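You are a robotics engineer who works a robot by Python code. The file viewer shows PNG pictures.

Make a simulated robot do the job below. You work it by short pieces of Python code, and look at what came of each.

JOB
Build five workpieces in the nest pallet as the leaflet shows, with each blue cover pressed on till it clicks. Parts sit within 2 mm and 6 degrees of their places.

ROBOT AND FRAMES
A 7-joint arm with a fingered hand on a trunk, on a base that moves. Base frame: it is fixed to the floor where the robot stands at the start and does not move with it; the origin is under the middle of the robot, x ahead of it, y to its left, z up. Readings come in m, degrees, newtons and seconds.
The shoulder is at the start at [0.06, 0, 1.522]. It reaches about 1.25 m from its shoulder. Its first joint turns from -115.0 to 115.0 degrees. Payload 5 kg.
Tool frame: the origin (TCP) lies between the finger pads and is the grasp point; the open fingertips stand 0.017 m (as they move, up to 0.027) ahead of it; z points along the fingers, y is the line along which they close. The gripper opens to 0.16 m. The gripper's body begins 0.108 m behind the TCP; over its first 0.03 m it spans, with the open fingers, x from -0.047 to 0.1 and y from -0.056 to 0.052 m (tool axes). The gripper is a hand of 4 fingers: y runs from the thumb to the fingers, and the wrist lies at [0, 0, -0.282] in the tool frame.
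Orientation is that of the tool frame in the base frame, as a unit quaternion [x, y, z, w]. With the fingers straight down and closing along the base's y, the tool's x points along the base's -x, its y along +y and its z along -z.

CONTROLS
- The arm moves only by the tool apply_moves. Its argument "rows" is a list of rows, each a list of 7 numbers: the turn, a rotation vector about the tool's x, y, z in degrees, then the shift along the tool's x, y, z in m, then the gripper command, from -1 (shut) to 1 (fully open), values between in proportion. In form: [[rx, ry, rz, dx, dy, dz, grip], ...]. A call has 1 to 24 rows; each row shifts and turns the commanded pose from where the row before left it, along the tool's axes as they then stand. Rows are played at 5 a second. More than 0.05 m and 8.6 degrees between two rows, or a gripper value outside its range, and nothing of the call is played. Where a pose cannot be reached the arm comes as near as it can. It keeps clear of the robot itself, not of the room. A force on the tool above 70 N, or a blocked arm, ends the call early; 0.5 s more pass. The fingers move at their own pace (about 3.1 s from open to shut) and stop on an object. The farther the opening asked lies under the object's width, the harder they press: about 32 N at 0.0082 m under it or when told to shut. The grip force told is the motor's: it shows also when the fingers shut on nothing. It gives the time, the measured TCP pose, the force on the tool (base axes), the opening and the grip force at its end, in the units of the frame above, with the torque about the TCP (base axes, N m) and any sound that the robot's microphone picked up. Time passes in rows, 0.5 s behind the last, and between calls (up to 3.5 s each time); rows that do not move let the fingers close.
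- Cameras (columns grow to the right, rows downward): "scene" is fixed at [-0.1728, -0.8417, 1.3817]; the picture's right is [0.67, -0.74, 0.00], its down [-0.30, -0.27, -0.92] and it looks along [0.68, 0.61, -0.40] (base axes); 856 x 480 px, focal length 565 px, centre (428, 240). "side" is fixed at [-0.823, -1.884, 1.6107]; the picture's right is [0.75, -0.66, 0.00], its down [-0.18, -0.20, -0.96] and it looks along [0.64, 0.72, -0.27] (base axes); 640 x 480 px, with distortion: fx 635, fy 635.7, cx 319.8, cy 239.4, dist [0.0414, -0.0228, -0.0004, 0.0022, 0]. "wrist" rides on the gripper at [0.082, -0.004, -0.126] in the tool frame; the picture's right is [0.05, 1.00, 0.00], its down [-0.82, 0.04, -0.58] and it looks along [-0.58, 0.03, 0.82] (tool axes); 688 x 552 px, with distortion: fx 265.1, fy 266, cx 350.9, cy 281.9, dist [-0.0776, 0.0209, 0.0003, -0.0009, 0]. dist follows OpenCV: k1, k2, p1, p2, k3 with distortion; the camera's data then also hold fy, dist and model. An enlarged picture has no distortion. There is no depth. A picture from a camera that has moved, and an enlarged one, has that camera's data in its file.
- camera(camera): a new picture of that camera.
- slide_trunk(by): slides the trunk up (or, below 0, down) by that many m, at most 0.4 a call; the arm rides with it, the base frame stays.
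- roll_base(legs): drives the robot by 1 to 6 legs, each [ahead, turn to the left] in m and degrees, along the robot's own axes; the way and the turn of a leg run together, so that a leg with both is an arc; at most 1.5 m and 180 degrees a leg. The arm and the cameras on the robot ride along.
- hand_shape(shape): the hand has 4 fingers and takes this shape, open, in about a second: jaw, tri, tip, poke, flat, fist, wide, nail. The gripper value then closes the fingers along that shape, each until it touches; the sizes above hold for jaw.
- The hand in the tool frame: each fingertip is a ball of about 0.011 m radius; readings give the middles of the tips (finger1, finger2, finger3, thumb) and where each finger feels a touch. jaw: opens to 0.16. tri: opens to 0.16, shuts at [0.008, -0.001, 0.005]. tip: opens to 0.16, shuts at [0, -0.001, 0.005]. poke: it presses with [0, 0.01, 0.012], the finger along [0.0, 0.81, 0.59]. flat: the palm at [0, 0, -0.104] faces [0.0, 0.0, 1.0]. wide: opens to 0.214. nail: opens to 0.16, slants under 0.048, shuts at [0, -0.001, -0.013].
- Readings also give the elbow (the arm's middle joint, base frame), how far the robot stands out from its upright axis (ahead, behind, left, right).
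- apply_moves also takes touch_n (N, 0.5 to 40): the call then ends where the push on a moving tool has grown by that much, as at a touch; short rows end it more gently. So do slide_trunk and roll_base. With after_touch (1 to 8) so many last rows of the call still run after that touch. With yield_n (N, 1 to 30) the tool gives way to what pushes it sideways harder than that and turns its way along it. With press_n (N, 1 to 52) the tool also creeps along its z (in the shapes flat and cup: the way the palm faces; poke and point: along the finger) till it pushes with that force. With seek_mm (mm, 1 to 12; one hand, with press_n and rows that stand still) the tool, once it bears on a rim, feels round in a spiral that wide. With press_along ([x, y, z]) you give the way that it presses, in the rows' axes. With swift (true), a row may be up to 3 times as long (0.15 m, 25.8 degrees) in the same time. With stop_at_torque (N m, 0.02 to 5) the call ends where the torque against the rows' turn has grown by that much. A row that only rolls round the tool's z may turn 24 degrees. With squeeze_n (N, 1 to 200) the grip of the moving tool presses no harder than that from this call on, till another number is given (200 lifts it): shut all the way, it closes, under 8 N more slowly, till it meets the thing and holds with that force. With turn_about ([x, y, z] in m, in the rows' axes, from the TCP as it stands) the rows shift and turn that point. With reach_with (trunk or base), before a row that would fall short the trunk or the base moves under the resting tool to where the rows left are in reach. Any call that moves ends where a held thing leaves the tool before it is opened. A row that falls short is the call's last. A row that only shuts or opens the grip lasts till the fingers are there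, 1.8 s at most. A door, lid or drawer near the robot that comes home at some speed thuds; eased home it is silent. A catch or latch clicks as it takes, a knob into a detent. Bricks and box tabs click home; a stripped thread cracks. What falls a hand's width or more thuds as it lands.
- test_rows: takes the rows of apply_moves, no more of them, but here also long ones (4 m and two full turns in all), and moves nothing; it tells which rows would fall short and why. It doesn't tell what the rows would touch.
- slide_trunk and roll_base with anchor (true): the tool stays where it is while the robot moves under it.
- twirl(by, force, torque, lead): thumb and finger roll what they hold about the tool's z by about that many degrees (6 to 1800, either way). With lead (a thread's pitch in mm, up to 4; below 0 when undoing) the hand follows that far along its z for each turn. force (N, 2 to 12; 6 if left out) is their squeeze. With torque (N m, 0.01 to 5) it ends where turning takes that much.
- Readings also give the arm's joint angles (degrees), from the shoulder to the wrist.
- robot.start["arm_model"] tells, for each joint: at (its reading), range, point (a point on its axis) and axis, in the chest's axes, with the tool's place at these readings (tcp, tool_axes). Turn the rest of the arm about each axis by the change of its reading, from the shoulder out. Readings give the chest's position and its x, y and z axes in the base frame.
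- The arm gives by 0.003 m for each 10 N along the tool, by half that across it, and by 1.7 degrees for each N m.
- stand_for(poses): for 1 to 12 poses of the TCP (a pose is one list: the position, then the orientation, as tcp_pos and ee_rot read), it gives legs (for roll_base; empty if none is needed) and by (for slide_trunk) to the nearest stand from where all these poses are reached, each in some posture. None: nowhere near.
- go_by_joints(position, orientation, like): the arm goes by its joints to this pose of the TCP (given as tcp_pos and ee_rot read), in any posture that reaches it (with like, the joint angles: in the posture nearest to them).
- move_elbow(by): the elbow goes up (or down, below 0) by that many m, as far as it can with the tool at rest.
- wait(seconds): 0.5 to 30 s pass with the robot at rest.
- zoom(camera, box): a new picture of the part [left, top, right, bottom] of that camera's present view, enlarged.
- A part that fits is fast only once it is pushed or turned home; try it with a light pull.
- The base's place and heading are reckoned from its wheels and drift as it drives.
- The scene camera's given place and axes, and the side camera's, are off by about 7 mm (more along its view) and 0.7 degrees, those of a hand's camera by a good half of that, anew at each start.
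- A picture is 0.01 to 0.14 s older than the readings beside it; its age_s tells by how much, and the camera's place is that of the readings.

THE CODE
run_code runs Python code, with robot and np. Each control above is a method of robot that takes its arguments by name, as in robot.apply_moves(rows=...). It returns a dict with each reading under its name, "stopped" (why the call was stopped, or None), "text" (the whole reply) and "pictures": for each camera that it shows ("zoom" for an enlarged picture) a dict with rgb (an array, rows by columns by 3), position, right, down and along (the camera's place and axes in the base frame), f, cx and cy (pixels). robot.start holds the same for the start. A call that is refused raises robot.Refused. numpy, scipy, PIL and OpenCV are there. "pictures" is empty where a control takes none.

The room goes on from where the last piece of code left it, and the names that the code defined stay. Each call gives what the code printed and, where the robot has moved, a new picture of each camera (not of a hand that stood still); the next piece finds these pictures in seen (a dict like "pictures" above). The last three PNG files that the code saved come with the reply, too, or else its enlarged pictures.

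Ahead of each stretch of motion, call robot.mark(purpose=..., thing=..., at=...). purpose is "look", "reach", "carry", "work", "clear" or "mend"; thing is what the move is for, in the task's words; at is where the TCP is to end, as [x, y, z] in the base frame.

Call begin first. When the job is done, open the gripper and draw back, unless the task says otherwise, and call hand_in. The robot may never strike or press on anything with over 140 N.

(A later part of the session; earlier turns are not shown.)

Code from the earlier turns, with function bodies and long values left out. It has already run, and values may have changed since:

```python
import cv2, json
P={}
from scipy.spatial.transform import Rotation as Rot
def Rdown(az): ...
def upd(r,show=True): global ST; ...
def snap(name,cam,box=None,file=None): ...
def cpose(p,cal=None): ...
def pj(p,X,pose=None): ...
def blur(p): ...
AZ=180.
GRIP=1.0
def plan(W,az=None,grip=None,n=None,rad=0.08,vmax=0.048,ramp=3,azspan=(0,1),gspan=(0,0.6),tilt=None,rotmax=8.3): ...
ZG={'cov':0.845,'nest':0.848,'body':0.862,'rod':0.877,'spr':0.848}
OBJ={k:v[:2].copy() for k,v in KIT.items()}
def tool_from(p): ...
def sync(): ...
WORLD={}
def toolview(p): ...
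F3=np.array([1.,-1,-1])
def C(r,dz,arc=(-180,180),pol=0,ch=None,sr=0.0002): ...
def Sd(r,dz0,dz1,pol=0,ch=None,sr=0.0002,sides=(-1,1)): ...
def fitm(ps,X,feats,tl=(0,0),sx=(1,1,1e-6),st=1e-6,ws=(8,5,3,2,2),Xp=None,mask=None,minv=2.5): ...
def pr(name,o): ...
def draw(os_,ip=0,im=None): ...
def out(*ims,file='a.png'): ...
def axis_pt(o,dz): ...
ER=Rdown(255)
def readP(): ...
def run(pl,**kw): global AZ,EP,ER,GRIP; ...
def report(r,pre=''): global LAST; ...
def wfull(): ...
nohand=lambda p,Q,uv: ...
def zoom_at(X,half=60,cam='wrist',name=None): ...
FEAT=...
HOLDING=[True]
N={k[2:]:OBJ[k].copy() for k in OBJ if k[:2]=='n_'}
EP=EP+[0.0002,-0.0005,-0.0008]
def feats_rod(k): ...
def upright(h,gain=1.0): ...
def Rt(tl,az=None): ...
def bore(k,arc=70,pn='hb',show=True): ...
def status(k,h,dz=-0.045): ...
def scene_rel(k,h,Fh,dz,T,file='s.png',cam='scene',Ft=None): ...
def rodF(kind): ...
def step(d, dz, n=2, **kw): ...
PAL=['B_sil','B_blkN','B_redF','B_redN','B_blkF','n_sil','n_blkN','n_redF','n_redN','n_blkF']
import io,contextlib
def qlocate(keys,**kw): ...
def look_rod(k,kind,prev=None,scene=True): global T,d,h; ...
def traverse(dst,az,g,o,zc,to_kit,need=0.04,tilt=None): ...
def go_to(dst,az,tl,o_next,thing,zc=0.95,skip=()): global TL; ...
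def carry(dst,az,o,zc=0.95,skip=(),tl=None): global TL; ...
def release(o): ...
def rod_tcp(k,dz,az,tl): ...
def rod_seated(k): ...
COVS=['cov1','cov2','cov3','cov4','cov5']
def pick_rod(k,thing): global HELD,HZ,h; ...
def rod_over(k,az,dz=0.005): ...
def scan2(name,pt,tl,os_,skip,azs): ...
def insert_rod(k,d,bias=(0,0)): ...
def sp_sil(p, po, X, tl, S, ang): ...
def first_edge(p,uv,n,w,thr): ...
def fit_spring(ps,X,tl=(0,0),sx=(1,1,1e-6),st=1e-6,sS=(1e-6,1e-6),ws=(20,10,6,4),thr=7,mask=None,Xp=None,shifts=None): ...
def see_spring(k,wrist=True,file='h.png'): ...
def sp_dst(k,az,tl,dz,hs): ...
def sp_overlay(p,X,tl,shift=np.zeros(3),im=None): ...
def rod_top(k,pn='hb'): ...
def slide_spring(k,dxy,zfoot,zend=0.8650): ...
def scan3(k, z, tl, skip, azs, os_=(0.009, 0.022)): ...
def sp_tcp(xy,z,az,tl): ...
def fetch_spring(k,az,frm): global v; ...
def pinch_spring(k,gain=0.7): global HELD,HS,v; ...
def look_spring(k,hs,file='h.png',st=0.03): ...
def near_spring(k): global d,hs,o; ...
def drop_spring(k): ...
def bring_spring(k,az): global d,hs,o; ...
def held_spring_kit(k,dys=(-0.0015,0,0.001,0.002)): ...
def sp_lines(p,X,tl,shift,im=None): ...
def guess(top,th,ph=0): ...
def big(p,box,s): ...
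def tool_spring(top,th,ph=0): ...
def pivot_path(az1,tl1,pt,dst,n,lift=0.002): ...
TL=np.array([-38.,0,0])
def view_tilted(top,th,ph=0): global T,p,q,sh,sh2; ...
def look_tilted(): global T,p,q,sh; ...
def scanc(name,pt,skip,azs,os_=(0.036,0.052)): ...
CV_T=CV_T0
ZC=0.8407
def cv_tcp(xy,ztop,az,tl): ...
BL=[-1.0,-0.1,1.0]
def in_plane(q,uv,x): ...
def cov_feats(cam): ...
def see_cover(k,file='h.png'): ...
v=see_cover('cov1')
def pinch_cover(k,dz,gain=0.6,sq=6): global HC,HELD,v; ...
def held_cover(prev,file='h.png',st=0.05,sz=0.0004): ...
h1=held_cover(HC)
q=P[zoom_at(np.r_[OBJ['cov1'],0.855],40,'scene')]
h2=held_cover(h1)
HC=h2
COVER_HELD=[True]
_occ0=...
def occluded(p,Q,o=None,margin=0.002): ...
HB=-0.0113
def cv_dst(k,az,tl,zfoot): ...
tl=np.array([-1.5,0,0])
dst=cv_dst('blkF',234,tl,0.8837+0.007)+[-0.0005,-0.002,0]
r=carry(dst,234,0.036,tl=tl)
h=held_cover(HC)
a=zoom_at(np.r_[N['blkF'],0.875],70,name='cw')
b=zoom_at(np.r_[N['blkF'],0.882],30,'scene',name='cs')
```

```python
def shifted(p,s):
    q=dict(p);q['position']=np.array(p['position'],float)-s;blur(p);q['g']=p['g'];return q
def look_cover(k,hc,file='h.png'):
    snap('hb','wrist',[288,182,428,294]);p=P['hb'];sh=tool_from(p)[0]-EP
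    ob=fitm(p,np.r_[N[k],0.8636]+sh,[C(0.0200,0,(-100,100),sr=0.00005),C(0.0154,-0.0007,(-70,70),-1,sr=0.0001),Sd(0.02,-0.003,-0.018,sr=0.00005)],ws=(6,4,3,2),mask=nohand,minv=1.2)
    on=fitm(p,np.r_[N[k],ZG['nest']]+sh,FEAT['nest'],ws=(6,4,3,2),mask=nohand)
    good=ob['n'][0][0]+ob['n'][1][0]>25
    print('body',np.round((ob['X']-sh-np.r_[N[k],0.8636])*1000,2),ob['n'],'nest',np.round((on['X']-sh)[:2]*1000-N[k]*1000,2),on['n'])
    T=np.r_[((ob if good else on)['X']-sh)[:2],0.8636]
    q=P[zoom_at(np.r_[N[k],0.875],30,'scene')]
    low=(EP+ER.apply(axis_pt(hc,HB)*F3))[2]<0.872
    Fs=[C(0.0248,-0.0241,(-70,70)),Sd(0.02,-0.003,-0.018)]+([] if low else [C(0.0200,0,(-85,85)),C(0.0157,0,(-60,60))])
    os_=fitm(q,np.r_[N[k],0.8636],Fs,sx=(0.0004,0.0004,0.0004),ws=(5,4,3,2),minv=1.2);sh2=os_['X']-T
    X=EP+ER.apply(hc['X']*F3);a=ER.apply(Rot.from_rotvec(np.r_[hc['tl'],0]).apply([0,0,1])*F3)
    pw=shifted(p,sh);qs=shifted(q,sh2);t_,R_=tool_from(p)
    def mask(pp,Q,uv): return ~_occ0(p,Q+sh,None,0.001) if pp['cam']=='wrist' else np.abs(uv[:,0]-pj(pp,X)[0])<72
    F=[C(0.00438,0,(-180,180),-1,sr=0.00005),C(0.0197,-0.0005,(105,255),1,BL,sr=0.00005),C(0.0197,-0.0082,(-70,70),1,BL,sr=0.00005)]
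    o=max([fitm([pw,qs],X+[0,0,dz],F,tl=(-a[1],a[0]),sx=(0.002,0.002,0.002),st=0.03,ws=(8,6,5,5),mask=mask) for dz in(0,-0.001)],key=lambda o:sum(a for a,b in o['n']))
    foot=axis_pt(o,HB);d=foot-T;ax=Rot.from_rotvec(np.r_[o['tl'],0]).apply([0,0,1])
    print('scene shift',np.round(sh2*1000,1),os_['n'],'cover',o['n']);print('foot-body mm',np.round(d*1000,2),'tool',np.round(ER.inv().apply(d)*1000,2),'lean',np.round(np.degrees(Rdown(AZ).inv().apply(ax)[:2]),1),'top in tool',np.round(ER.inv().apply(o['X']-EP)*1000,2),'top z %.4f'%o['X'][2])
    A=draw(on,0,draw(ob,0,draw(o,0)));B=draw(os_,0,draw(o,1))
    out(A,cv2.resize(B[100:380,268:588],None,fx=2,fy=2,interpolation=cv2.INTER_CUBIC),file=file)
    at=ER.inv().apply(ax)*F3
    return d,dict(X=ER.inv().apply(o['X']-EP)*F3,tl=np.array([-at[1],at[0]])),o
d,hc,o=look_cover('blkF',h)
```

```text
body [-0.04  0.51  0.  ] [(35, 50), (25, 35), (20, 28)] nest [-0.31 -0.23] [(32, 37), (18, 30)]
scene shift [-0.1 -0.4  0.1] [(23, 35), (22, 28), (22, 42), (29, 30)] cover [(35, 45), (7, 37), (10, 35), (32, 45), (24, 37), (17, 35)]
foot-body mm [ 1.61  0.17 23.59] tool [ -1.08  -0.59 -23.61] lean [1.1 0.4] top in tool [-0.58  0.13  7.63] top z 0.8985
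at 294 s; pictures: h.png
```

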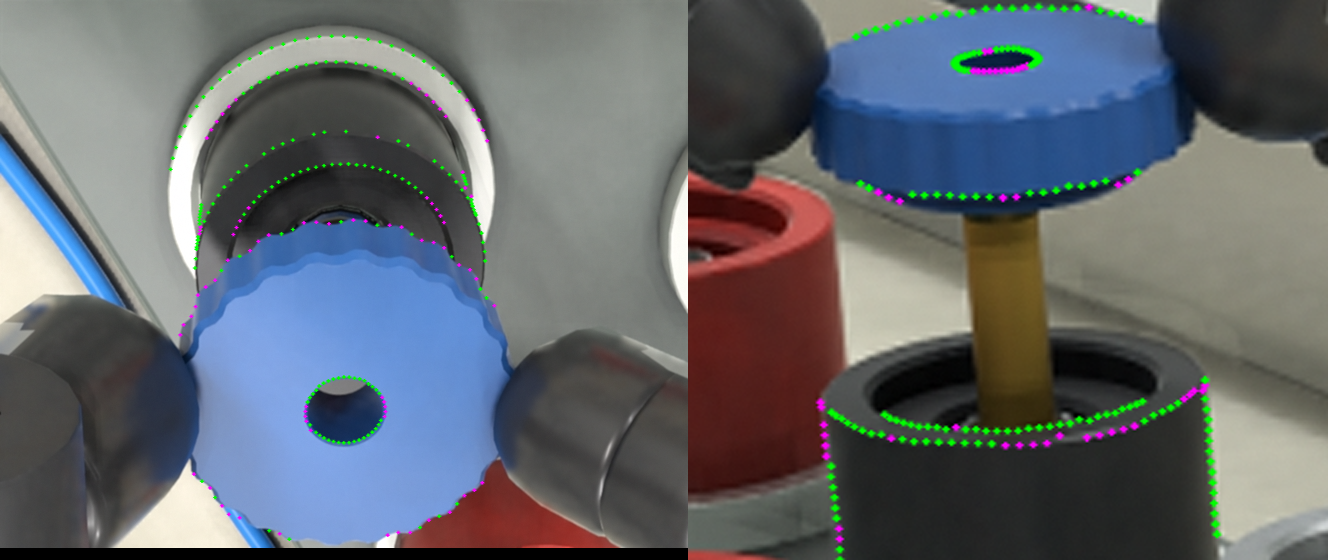

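```python
HZC=0.0060
def look2(k,hc):
    global EP
    with contextlib.redirect_stdout(io.StringIO()): d,h_,o=look_cover(k,hc,file='h.png')
    dz=-h_['X'][2]-HZC;ray=ER.apply([0.082,0,-0.126]);EP=EP-ray/ray[2]*dz*np.array([0.7,0.7,1]);h_['X']=np.array([h_['X'][0]+dz*0.6,h_['X'][1],-HZC])
    return look_cover(k,h_)
import contextlib,io
d,hc,o=look2('blkF',hc);print(EP)
def near_cover(k):
    global d,hc,o
    robot.mark(purpose='carry',thing='blue cover',at=np.r_[N[k],0.878].tolist())
    dm=d-[0,0,0.0201];dm[:2]*=0.9
    r=step(dm,0.0008,n=3 if dm[2]>0.004 else 2);qlocate(PAL);d,hc,o=look2(k,hc)
near_cover('blkF')
```

```text
body [ 0.16  0.71 -0.  ] [(23, 50), (32, 35), (18, 28)] nest [-0.13 -0.02] [(36, 37), (20, 30)]
scene shift [-0.2 -0.6  0.1] [(22, 35), (22, 28), (23, 42), (29, 30)] cover [(36, 45), (10, 37), (7, 35), (30, 45), (24, 37), (18, 35)]
foot-body mm [ 1.33 -0.35 23.73] tool [ -0.5   -0.66 -23.75] lean [1.  0.5] top in tool [0.46 0.05 5.86] top z 0.8986
[0.8229 0.4712 0.9045]
2 rows e [ 0.  -2.   2.5] stop: None t 294.1 est [0.8217 0.4714 0.9019] read [0.8218 0.4695 0.9041] rot [0.14 0.11 0.24] F [-0.8, -0.5, -0.6] T [0.03, 0.01, -0.02] open 0.0342 5.3 q [-13.0, 61.1, 39.2, 80.6, -41.6, 53.7, -81.1]
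    ['touch: [-, [-0.0003, 0.0206, 0.0082], -, [0.0005, -0.0201, 0.0078]]']
8 marks; locate: est [0.8217 0.4714 0.9019] -> [0.8218 0.4701 0.9057] res [ 0.38  0.
body [ 0.11  0.81 -0.  ] [(19, 50), (28, 35), (16, 28)] nest [-0.19  0.03] [(36, 37), (20, 30)]
scene shift [-0.2 -0.7  0. ] [(22, 35), (22, 28), (22, 42), (29, 30)] cover [(36, 45), (7, 37), (6, 35), (30, 45), (24, 37), (14, 35)]
foot-body mm [ 0.64 -1.02 23.55] tool [  0.45  -0.5  -23.57] lean [1.  0.6] top in tool [0.44 0.04 5.87] top z 0.8984
at 294 s; pictures: scene, wrist, side, h.png
```

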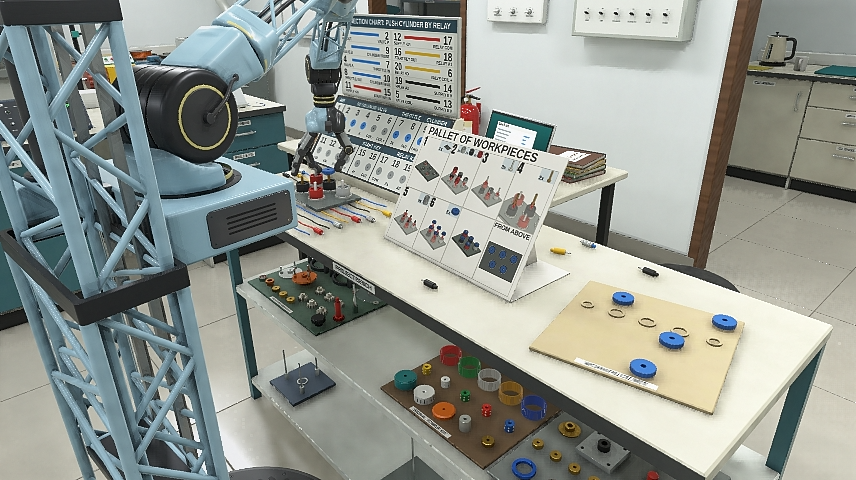

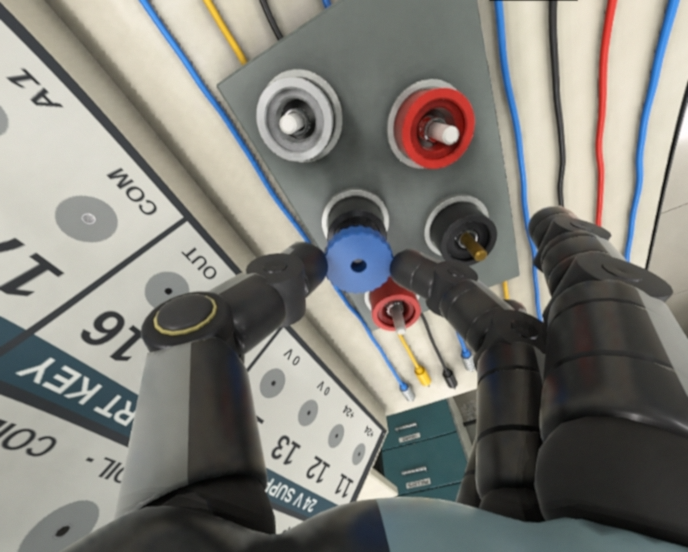

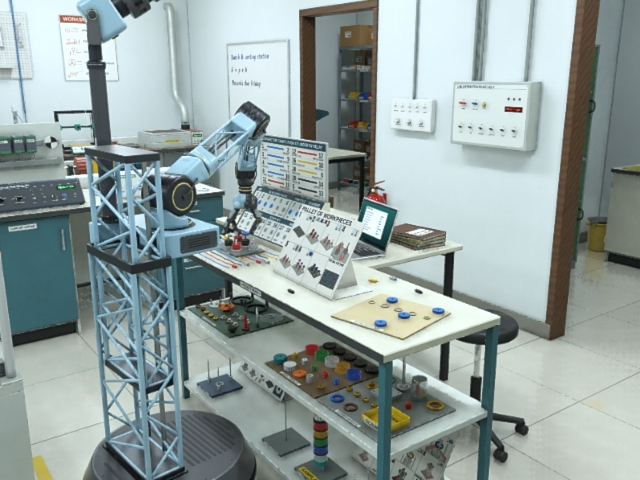

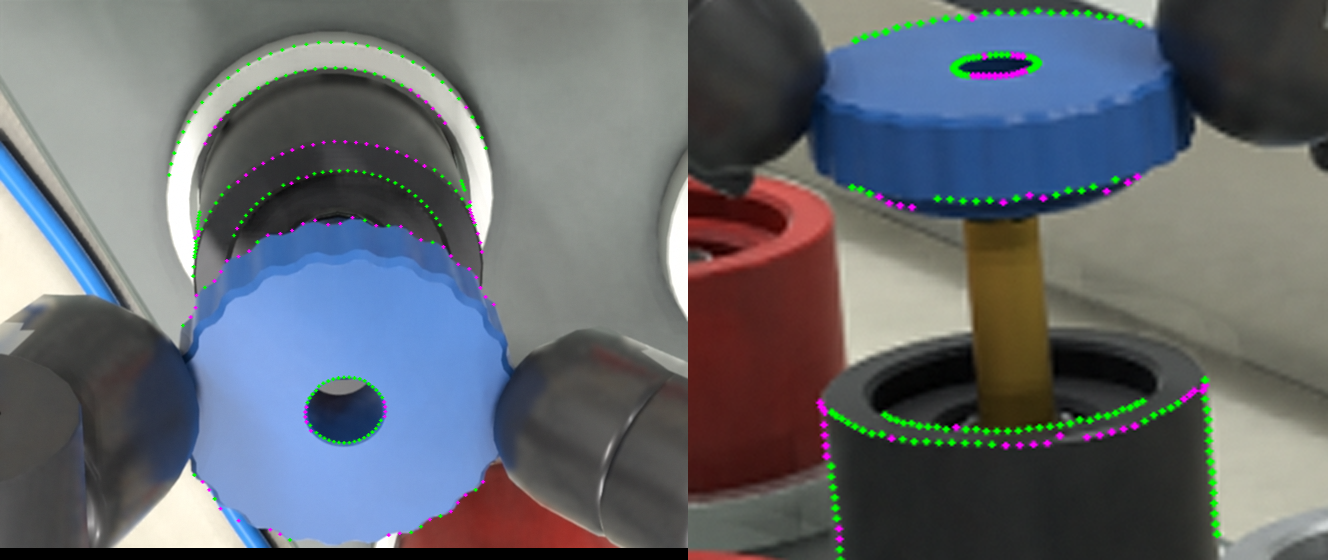

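```python
def lower_cover(k,dxy,zend=0.0008,touch=3.5):
    global d,hc,o,r
    t=EP+np.r_[-np.array(dxy),zend-d[2]]
    robot.mark(purpose='carry',thing='blue cover',at=t.tolist())
    r=run(plan([np.r_[t[:2],EP[2]-0.0015],t],vmax=0.004,ramp=2,tilt=TL,rad=0.001),touch_n=touch)
    qlocate(PAL);d,hc,o=look2(k,hc)
lower_cover('blkF',[0.0004,-0.0005])
```

```text
8 rows e [-0.5 -0.9  0.9] stop: None t 295.9 est [0.8217 0.471  0.8817] read [0.8213 0.4702 0.8824] rot [0.13 0.17 0.28] F [-0.5, 0.1, -0.2] T [0.02, 0.01, -0.01] open 0.0342 5.7 q [-13.6, 62.7, 38.2, 80.2, -42.2, 52.3, -80.8]
    ['touch: [-, [0.0008, 0.0202, 0.0076], -, [0.0003, -0.0198, 0.0065]]']
8 marks; locate: est [0.8217 0.471  0.8817] -> [0.8214 0.4707 0.8827] res [ 0.33  0.
body [ 0.27  1.12 -0.  ] [(0, 50), (0, 35), (6, 28)] nest [-0.12 -0.02] [(36, 37), (20, 30)]
scene shift [0.1 0.1 0.1] [(23, 35), (21, 28)] cover [(11, 45), (7, 37), (9, 35), (23, 45), (22, 37), (12, 35)]
foot-body mm [0.54 0.61 0.16] tool [-0.81 -0.07 -0.16] lean [1.2 0.4] top in tool [0.47 0.04 5.9 ] top z 0.8751
at 296 s; pictures: scene, wrist, side, h.png
```

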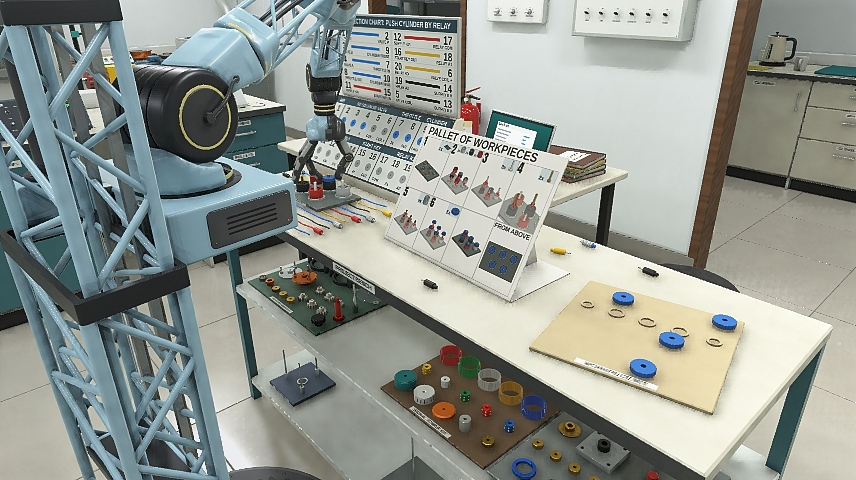

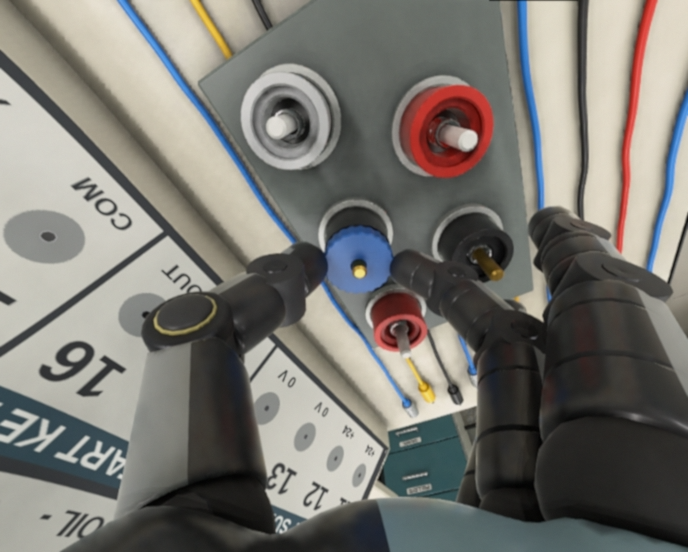

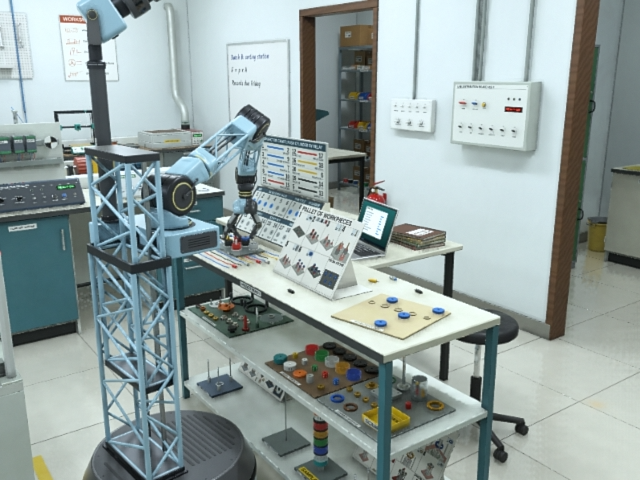

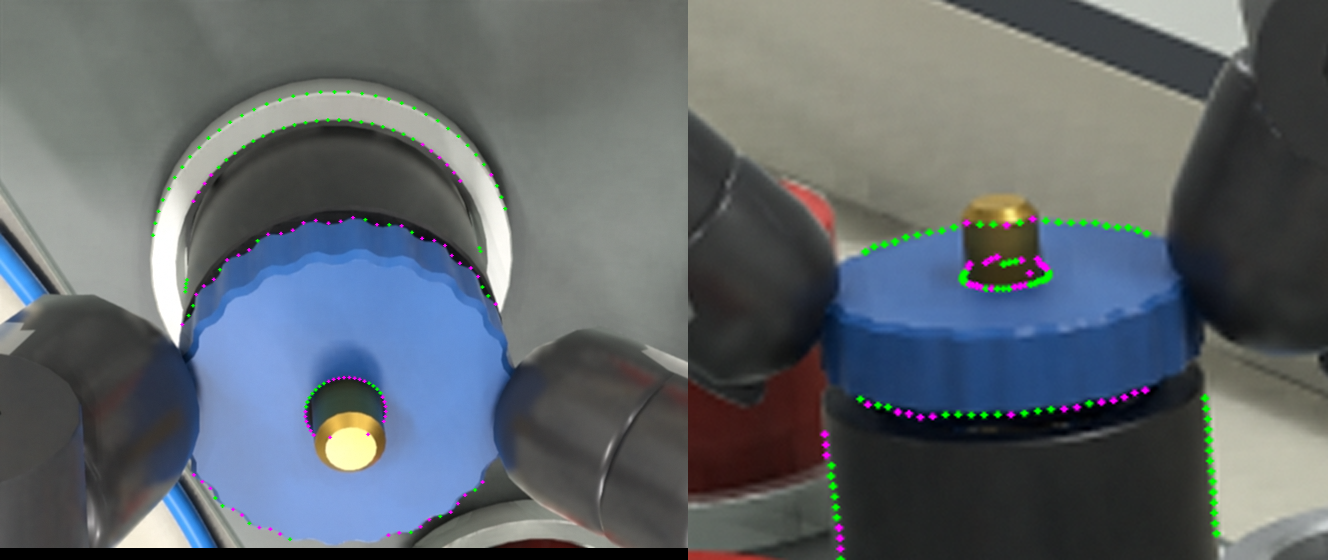

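```python
def press(f,n,**kw):
    global EP
    z0=readP()[2]
    r=robot.apply_moves(rows=[[0,0,0,0,0,0,GRIP]]*n,press_n=f,**kw);upd(r,False);sync();EP=np.r_[EP[:2],readP()[2]];print(r['text'][:1500]);print('sank',round((z0-readP()[2])*1000,1));return r
robot.mark(purpose='work',thing='blue cover',at=np.r_[EP[:2],0.8775].tolist())
r=press(7,5)
qlocate(PAL);d,hc,o=look2('blkF',hc)
```

```text
time: 297.3
tcp_pos: [0.8209, 0.4692, 0.8772]
ee_rot: [-0.451, 0.892, 0.01, -0.007]
wrist_force: [-1.7, -1.4, 8.1]
mean force: [-0.46, -0.88, 3.86]
wrist_torque: [-0.05, 0.03, 0.0]
opening: 0.0345
grip_force: 6.0
shape: tip
fingertips: [[0.0295, 0.0973, 0.0036], [0.0004, 0.0271, 0.0057], [-0.0305, 0.0973, 0.0044], [0.0, -0.0287, 0.0041]]
touch: [-, [-0.0002, 0.0195, 0.0069], -, [-0.0001, -0.0208, 0.0071]]
joint angles: [-13.8, 63.0, 38.0, 80.1, -42.3, 52.0, -80.7]
elbow: [0.634, 0.134, 1.4169]
joints allow a turn about the tool's z of: [310.0, -100.0]
trunk travel left (down, up): [-0.577, 0.413]
robot x, y, heading: [0.1306, -0.0006, 0.0]
stands out: [0.766, 0.31, 0.568, 0.35]
chest position: [0.1315, -0.0004, 1.2219]
chest axes: [[1.0, 0.0008, 0.0002], [-0.0008, 1.0, 0.0001], [-0.0002, -0.0001, 1.0]]
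heard: snap
sank 5.1
9 marks; locate: est [0.8218 0.4714 0.8773] -> [0.8214 0.471  0.8784] res [ 0.28  0.
body [0.17 0.88 0.  ] [(20, 50), (0, 35), (2, 28)] nest [-0.15  0.07] [(37, 37), (22, 30)]
scene shift [0.1 0.1 0.1] [(22, 35), (23, 28)] cover [(16, 45), (7, 37), (14, 35), (25, 45), (15, 37), (17, 35)]
foot-body mm [ 0.33  0.87 -2.71] tool [-0.9   0.17  2.72] lean [ 1.4 -0.1] top in tool [-0.13  0.18  5.99] top z 0.8722
at 297 s; pictures: scene, wrist, side, h.png
```

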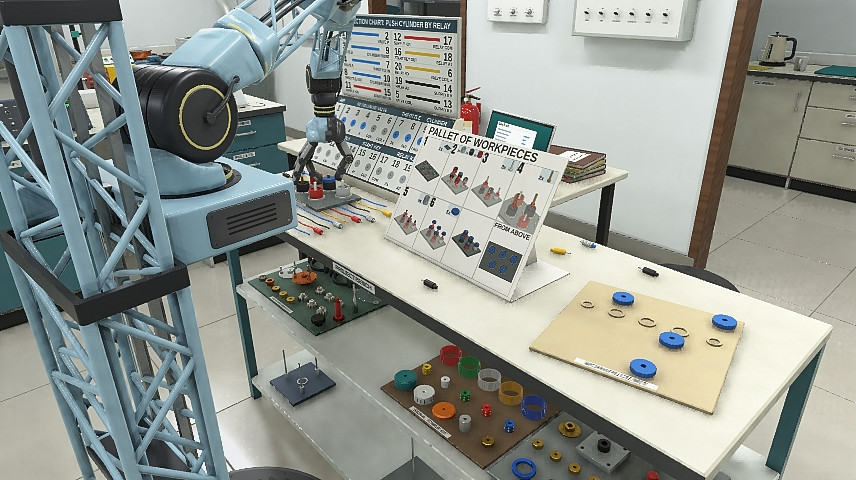

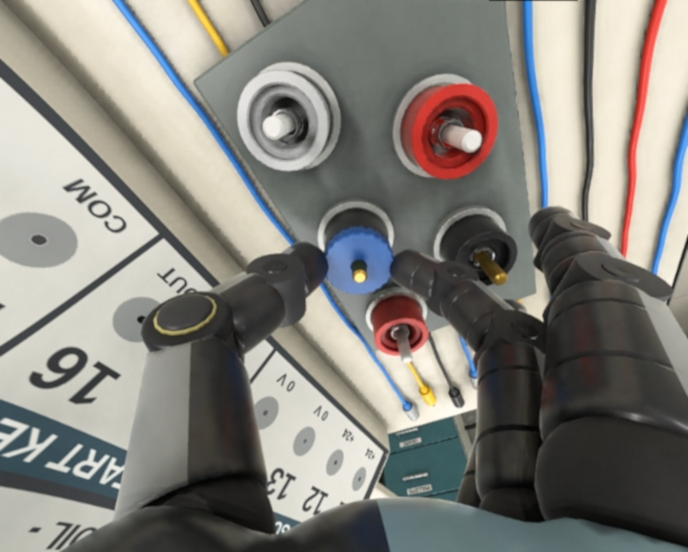

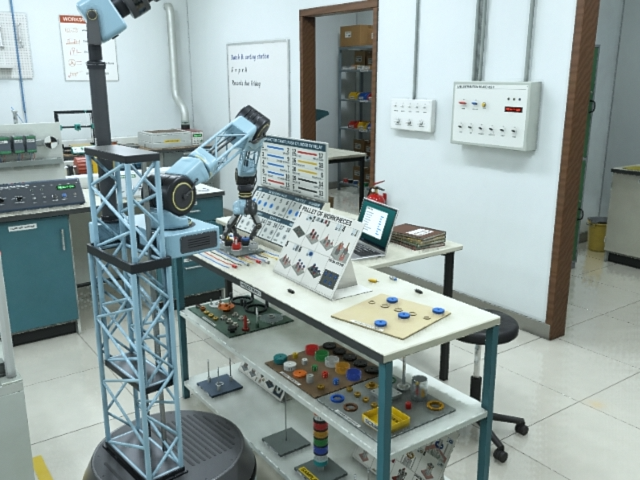

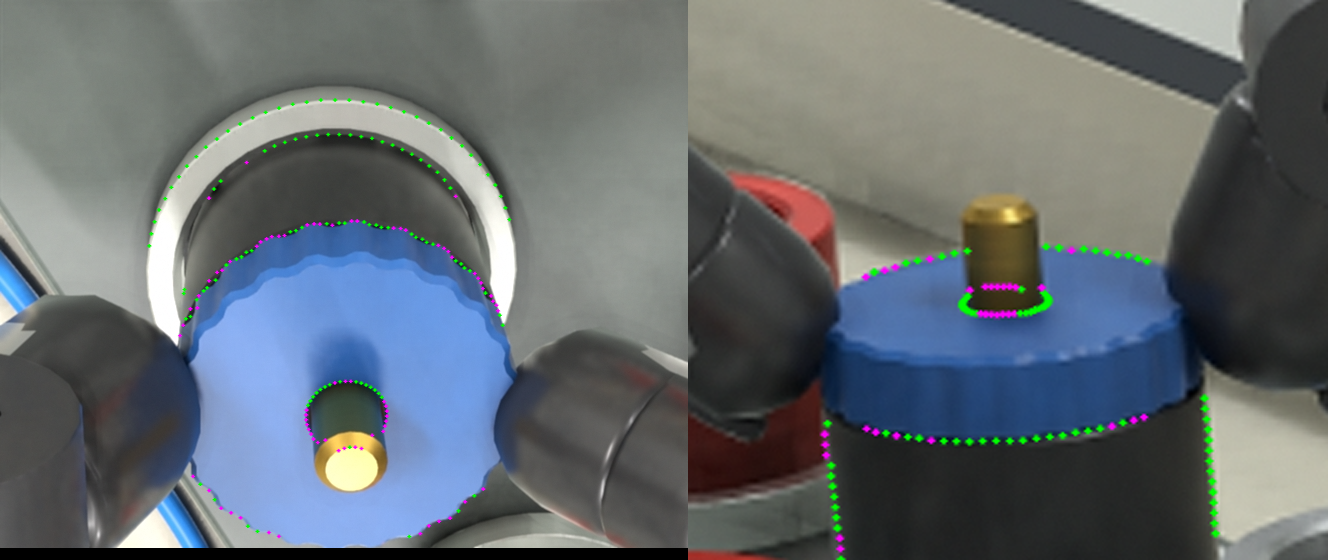

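```python
qa=P[zoom_at(np.r_[N['blkF'],0.862],30,'scene')]
robot.mark(purpose='work',thing='blue cover',at=(EP+[0,0,0.004]).tolist())
r=run(plan([EP+[0,0,0.0045]],n=2,ramp=0.5,tilt=TL));print([l for l in r['text'].split('\n') if 'heard' in l])
qb=P[zoom_at(np.r_[N['blkF'],0.862],30,'scene')]
out(big(qa,(308,120,548,360),3)['rgb'],big(qb,(308,120,548,360),3)['rgb'])
```

```text
2 rows e [-0.  -0.  -3.2] stop: None t 297.9 est [0.8214 0.4711 0.8824] read [0.8214 0.4711 0.8794] rot [0.13 0.09 0.37] F [0.8, -0.4, 1.5] T [-0.09, -0.04, 0.01] open 0.0342 6.0 q [-13.8, 62.8, 38.1, 80.2, -42.2, 52.1, -80.7]
    ['touch: [-, [-0.0007, 0.0197, 0.0078], -, [-0.0002, -0.0211, 0.0072]]']
[]
at 298 s; pictures: scene, wrist, side, a.png
```

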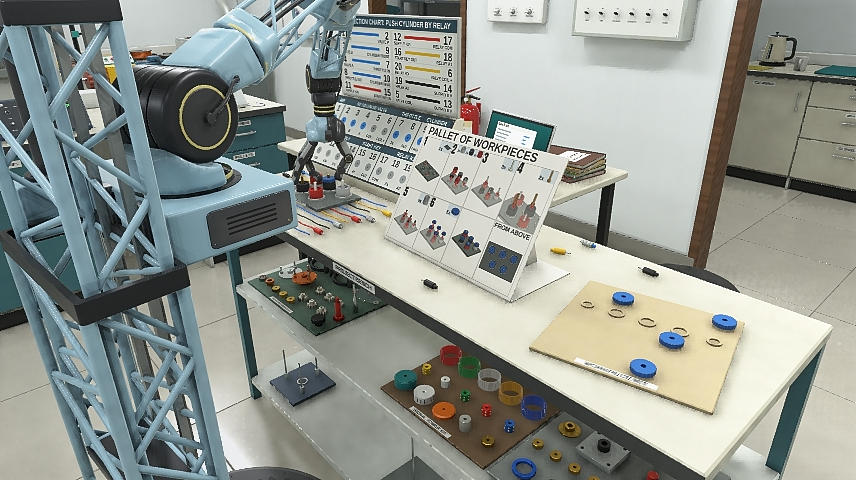

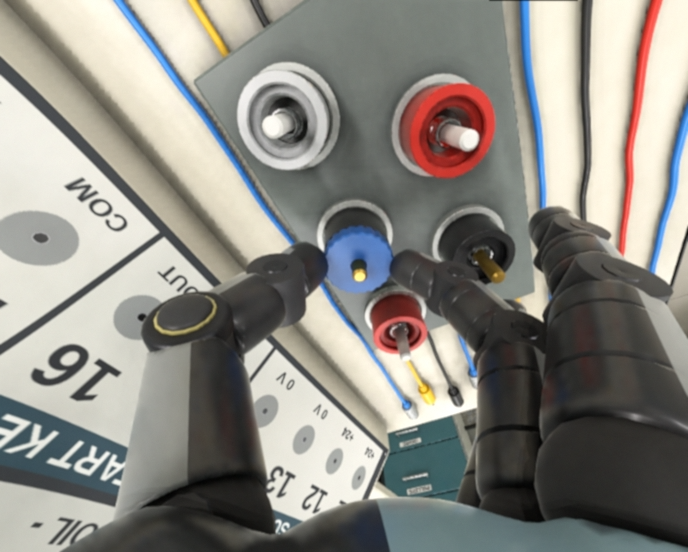

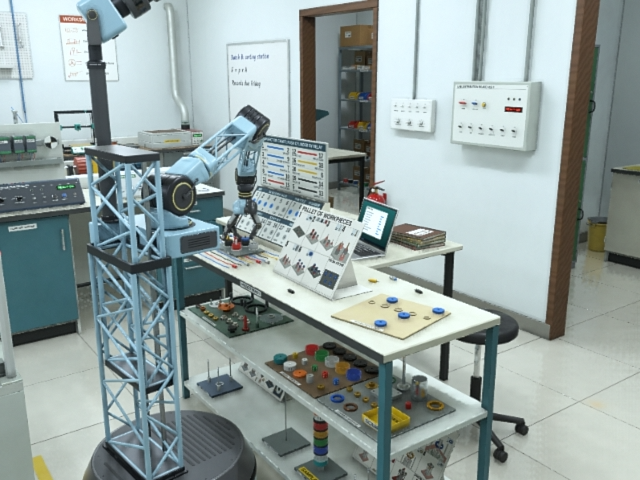

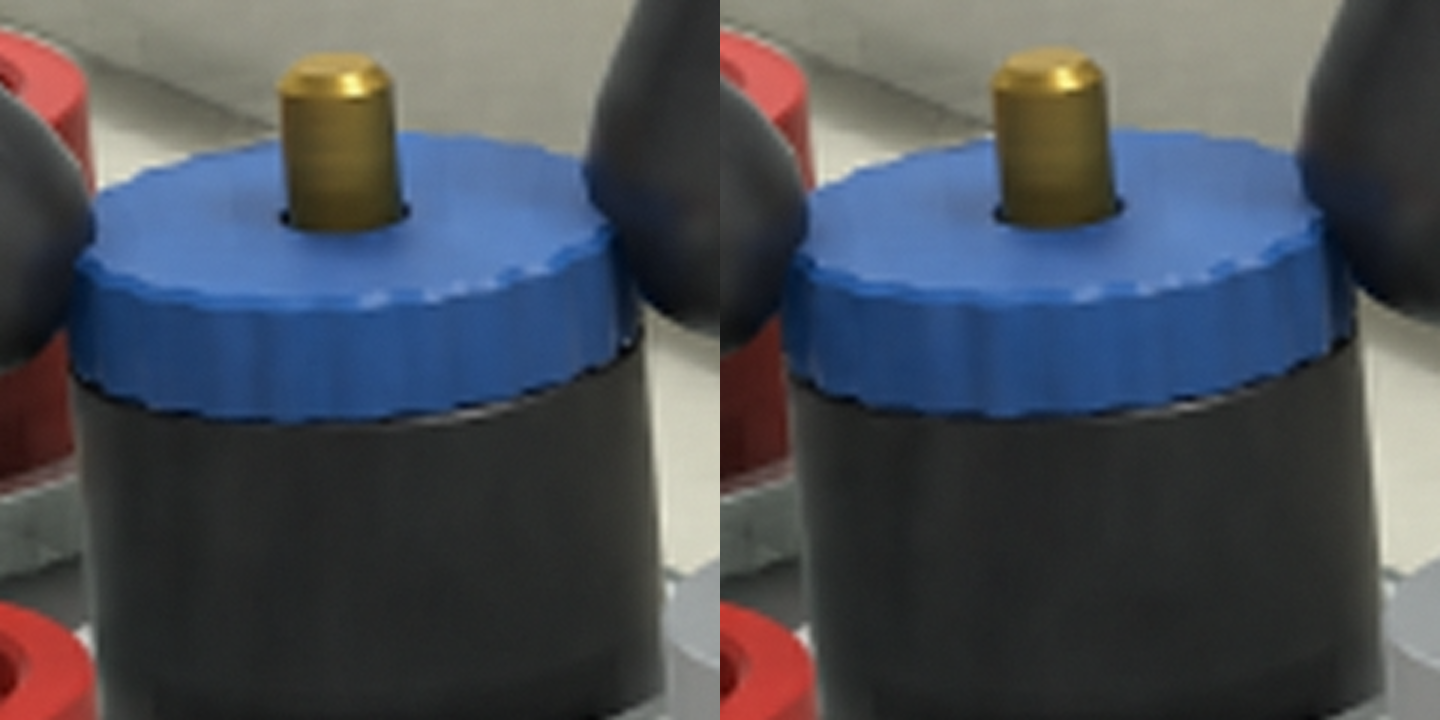

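```python
r=run(plan([EP+[0,0,0.0025]],n=1,ramp=0.5,tilt=TL));print([l for l in r['text'].split('\n') if 'heard' in l])
qb=P[zoom_at(np.r_[N['blkF'],0.862],30,'scene')]
out(big(qa,(308,100,548,380),3)['rgb'],big(qb,(308,100,548,380),3)['rgb'])
```

```text
1 rows e [-0.6 -1.1 -2.7] stop: None t 298.4 est [0.8214 0.471  0.8847] read [0.8208 0.47   0.8822] rot [0.27 0.1  0.31] F [-0.4, -0.8, -0.8] T [-0.02, -0.04, 0.01] open 0.0342 5.6 q [-13.7, 62.6, 38.1, 80.4, -42.2, 52.2, -80.7]
    ['touch: [-, [0.0003, 0.0197, 0.0091], -, [-0.0005, -0.0198, 0.0075]]']
[]
at 298 s; pictures: scene, wrist, side, a.png
```

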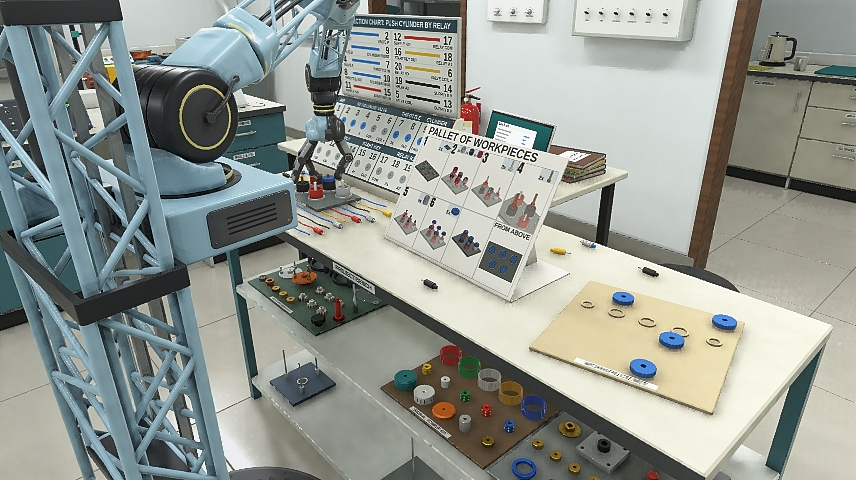

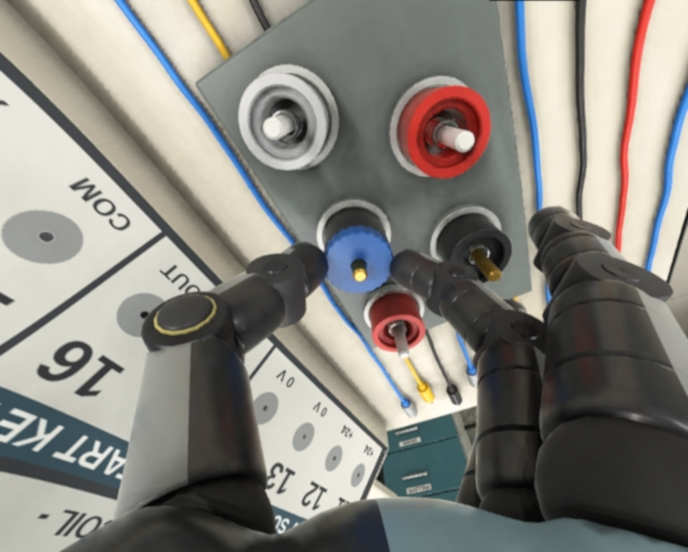

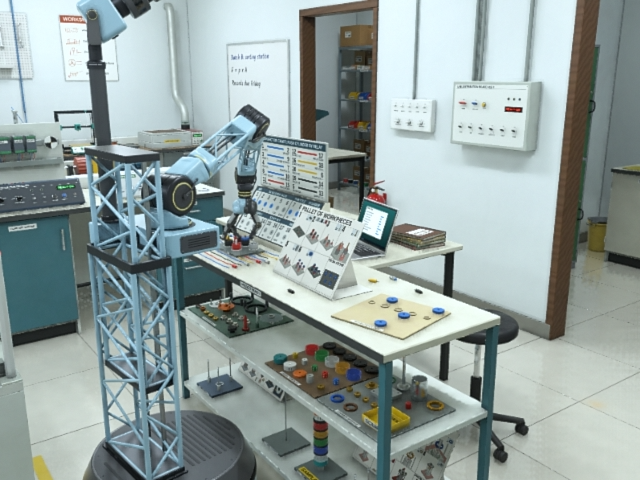

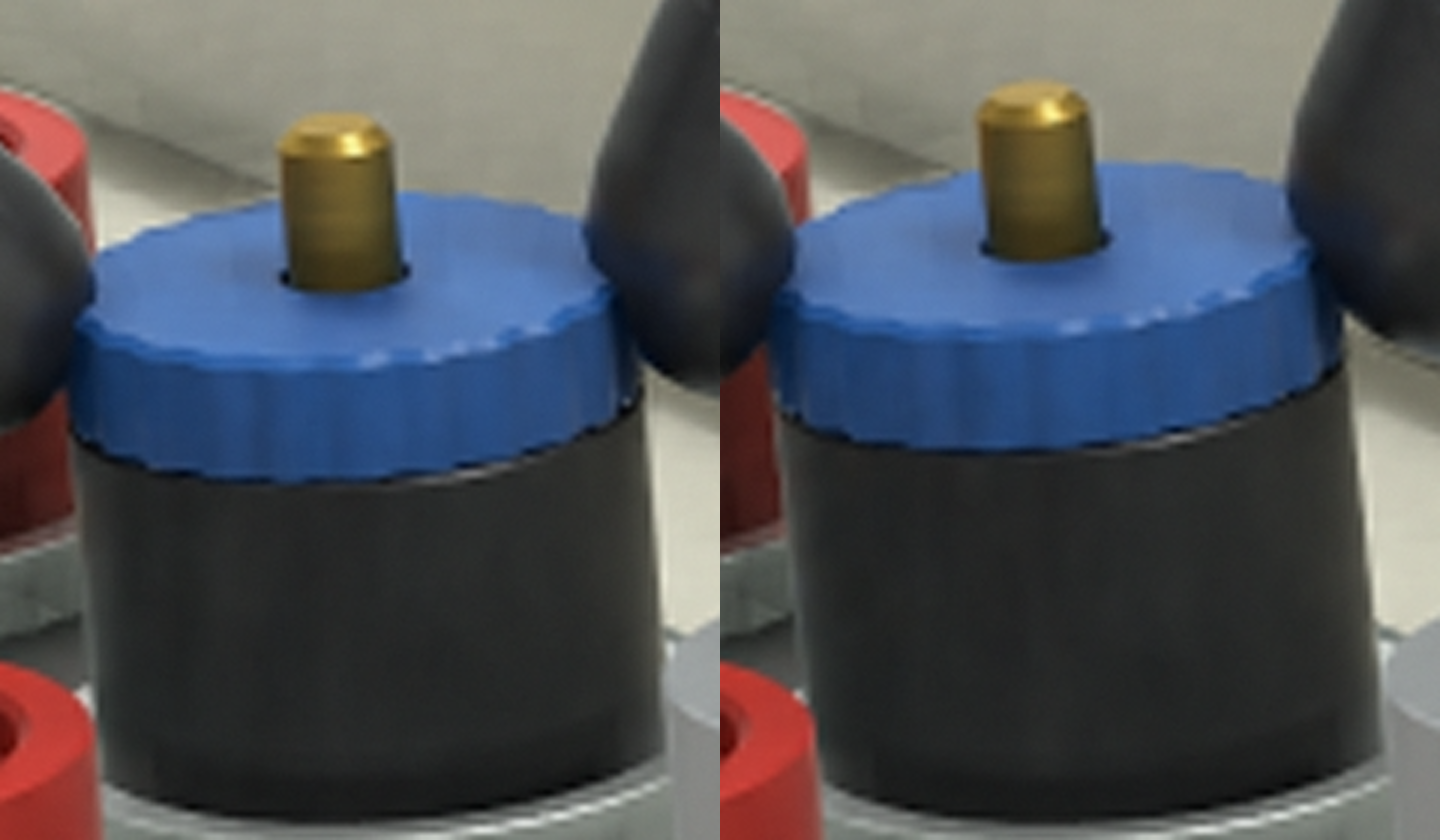

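```python
t=EP+Rdown(AZ).apply([0,-0.001,0])+[0,0,-0.0035]
robot.mark(purpose='work',thing='blue cover',at=t.tolist())
r=run(plan([t],n=2,ramp=0.5,tilt=TL))
release(0.048);COVER_HELD[0]=False
def check_cover(k,file='a.png'):
    q=P[zoom_at(np.r_[N[k],0.862],30,'scene')]
    F=[C(0.0198,-0.0005,(110,250),1,BL,sr=0.00005),C(0.0198,-0.0082,(-70,70),1,BL,sr=0.00005),Sd(0.01993,-0.001,-0.007,sr=0.00005),Sd(0.02,-0.010,-0.026,sr=0.00005),Sd(0.00395,0.001,0.009,sr=0.00005)]
    o=fitm(q,np.r_[N[k],0.8718],F,sx=(0.0004,0.0004,0.003),st=0.02,ws=(8,5,4,4),minv=1.5);pr(k,o)
    wfull();p=P[zoom_at(np.r_[N[k],0.862],70)]
    out(p['rgb'],cv2.resize(draw(o)[100:400,278:578],None,fx=2,fy=2,interpolation=cv2.INTER_CUBIC),file=file)
check_cover('blkF');WORLD['B_blkF']=(N['blkF'],0.02,0.8718)
for k in COVS: scanc(k,np.r_[OBJ[k],0.8407],[k],range(150,241,10))
```

```text
2 rows e [-0.3  1.3 -1.3] stop: None t 299.0 est [0.8222 0.4706 0.8811] read [0.8219 0.4717 0.8799] rot [0.03 0.15 0.25] F [-0.4, -0.6, 0.9] T [-0.02, 0.04, 0.03] open 0.0342 6.2 q [-13.8, 62.9, 38.1, 80.0, -42.2, 52.2, -80.9]
    ['touch: [-, [-0.0003, 0.0193, 0.0086], -, [-0.0002, -0.02, 0.0071]]']
grip stop: None t 300.7 est [0.8222 0.4706 0.8811] read [0.8221 0.4718 0.8794] rot [0.04 0.12 0.26] F [0.3, 1.3, -0.1] T [-0.01, 0.02, 0.0] open 0.0484 0.0 q [-13.8, 62.9, 38.0, 80.0, -42.2, 52.2, -80.8]
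    ['mean force: [-0.26, -0.48, 0.34]']
    tips [[0.0302, 0.1198, -0.0101], [-0.0003, 0.0349, 0.006], [-0.03, 0.1212, -0.0111], [-0.0004, -0.0373, 0.0041]]
blkF X [821.22 470.7  872.45] tilt [ 1.2 -0.9] dr [ 0.    0.01  0.01 -0.03 -0.03] sd [0.24 0.32 0.13] [0.2 0.2] [(30, 35), (33, 35), (28, 28), (18, 28), (28, 28)]
cov2 150:35/46 160:49/57 170:66/68 180:77/77 190:72/72 200:66/66 210:58/59 220:50/53 230:43/47 240:37/42
cov3 150:6/-4 160:0/6 170:7/4 180:6/-4 190:10/1 200:16/13 210:12/14 220:9/9 230:4/4 240:0/-7
cov4 150:12/12 160:13/17 170:15/22 180:13/26 190:13/20 200:16/10 210:14/5 220:11/6 230:9/12 240:8/7
cov5 150:29/29 160:34/34 170:29/40 180:23/27 190:15/14 200:6/6 210:6/0 220:5/0 230:-1/-2 240:-1/2
at 301 s; pictures: scene, wrist, side, a.png
```

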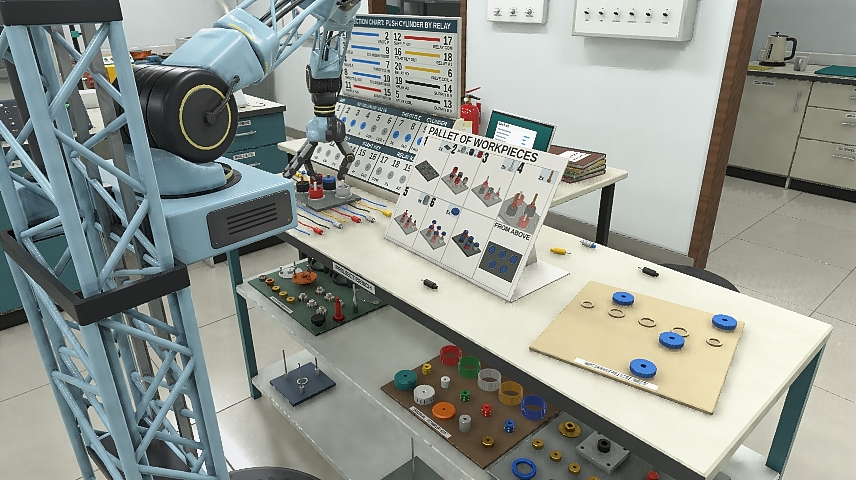

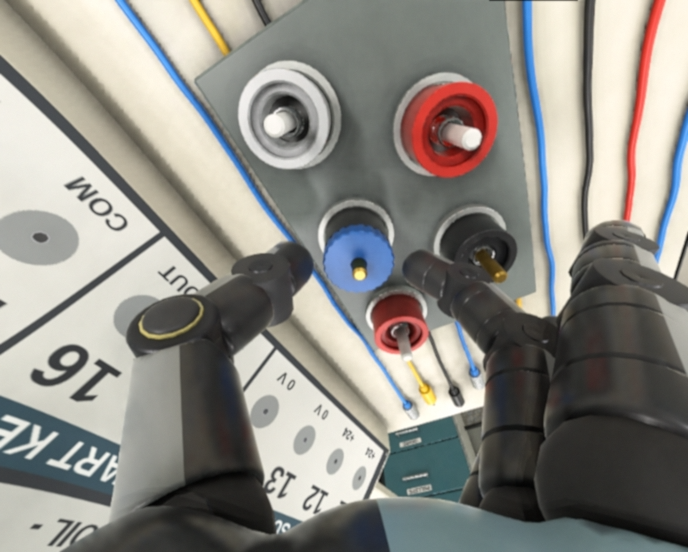

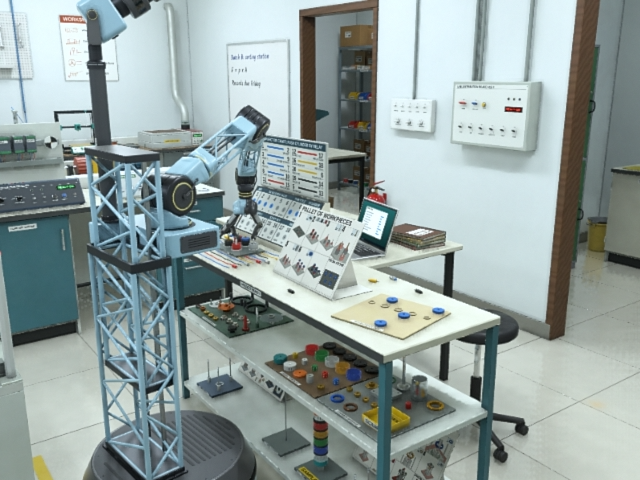

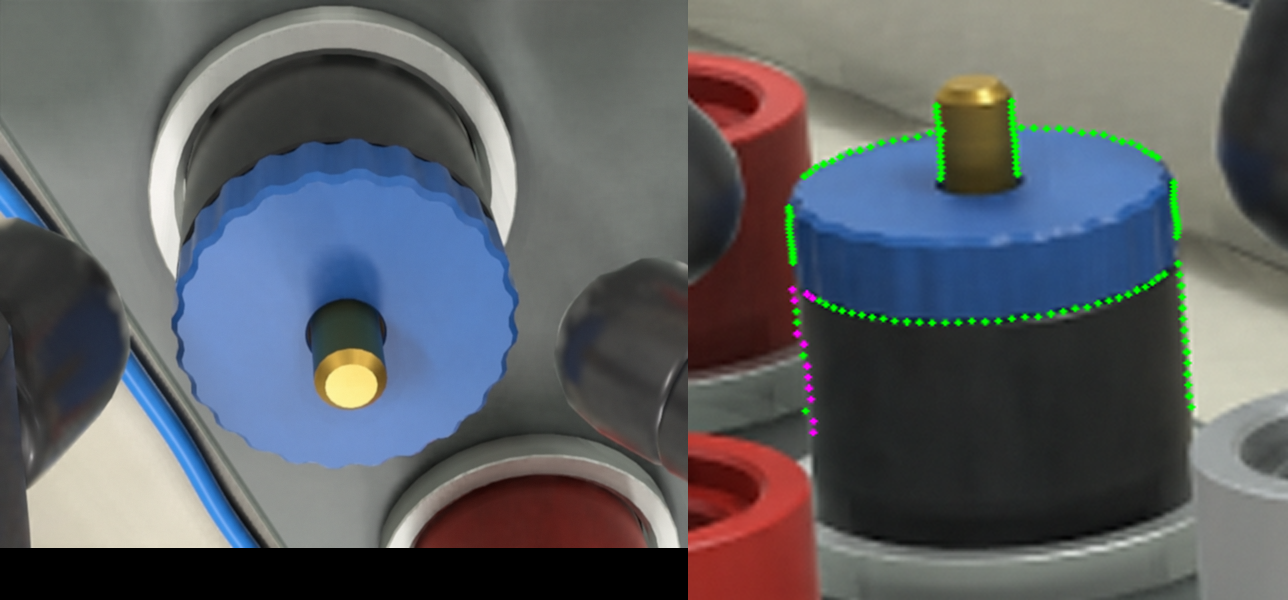

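```python
PAL.remove('B_blkF')
def fetch_cover(k,az,frm):
    global v,r
    COVER_HELD[0]=False
    dst=cv_tcp(OBJ[k],ZC+0.020,az,CV_T)+[0.001,0.001,0.001]
    go_to(dst,az,CV_T,0.05,'blue cover',skip=['R_'+frm,'B_'+frm])
    qlocate(COVS);v=see_cover(k);c=EP+ER.apply(v);print('  vs map',np.round((c[:2]-OBJ[k])*1000,1));assert np.linalg.norm(c[:2]-OBJ[k])<0.004
    t=cv_tcp(c[:2],ZC-0.0003,AZ,TL)
    robot.mark(purpose='reach',thing='blue cover',at=t.tolist())
    r=run(plan([t+[0,0,0.55*(EP[2]-t[2])],t],n=6,ramp=2.5,rad=0.004,tilt=TL),touch_n=6)
    qlocate(COVS);v=see_cover(k);print(r['fingertips'])
fetch_cover('cov2',215,'blkF')
```

```text
path 1.22 via [0.63, 0.13] [0.62, -0.31] (0.18, 0.82) fixture clearance 0.0471
clearance (np.float64(14.3), 'cov2')
24 rows swift e [-2.  -0.1 -2.9] stop: None t 306.0 est [ 0.588  -0.5966  0.8649] read [ 0.5879 -0.5966  0.8648] rot [ 0.19 -0.17  0.28] F [-0.7, -0.3, -0.5] T [0.03, 0.03, 0.02] open 0.049 0.0 q [74.5, 55.0, 26.1, 93.1, -33.4, 40.7, -156.6]
3 marks; locate: est [ 0.588  -0.5966  0.8649] -> [ 0.5877 -0.5965  0.8648] res [-0.
cov2 X [ 588.5  -597.73  840.7 ] tilt [-0.  0.] dr [0.   0.02 0.06] sd [0.03 0.03 0.  ] [0. 0.] [(42, 45), (8, 37), (7, 35)]
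  top in tool [ 0.13 -1.77 24.1 ]
  vs map [-0.1 -0. ]
6 rows e [-1.2  0.2  0.4] stop: None t 307.5 est [ 0.5886 -0.5975  0.8465] read [ 0.5876 -0.5973  0.8468] rot [ 0.22 -0.16  0.22] F [-0.7, 0.4, -0.2] T [-0.02, -0.03, 0.02] open 0.049 0.0 q [74.1, 56.4, 25.4, 92.7, -34.0, 39.6, -156.3]
    ['touch: [-, -, -, [0.0023, -0.0425, 0.0185]]']
3 marks; locate: est [ 0.5886 -0.5975  0.8465] -> [ 0.588  -0.5977  0.8472] res [ 0.
cov2 X [ 588.58 -597.73  840.7 ] tilt [-0. -0.] dr [-0.    0.02  0.09] sd [0.03 0.03 0.  ] [0. 0.] [(42, 45), (9, 37), (7, 35)]
  top in tool [-0.48 -0.45  6.54]
[[0.03, 0.1252, -0.0146], [0.0008, 0.0364, 0.0061], [-0.0298, 0.1244, -0.0145], [-0.0004, -0.0373, 0.0041]]
at 307 s; pictures: scene, wrist, side, h.png
```

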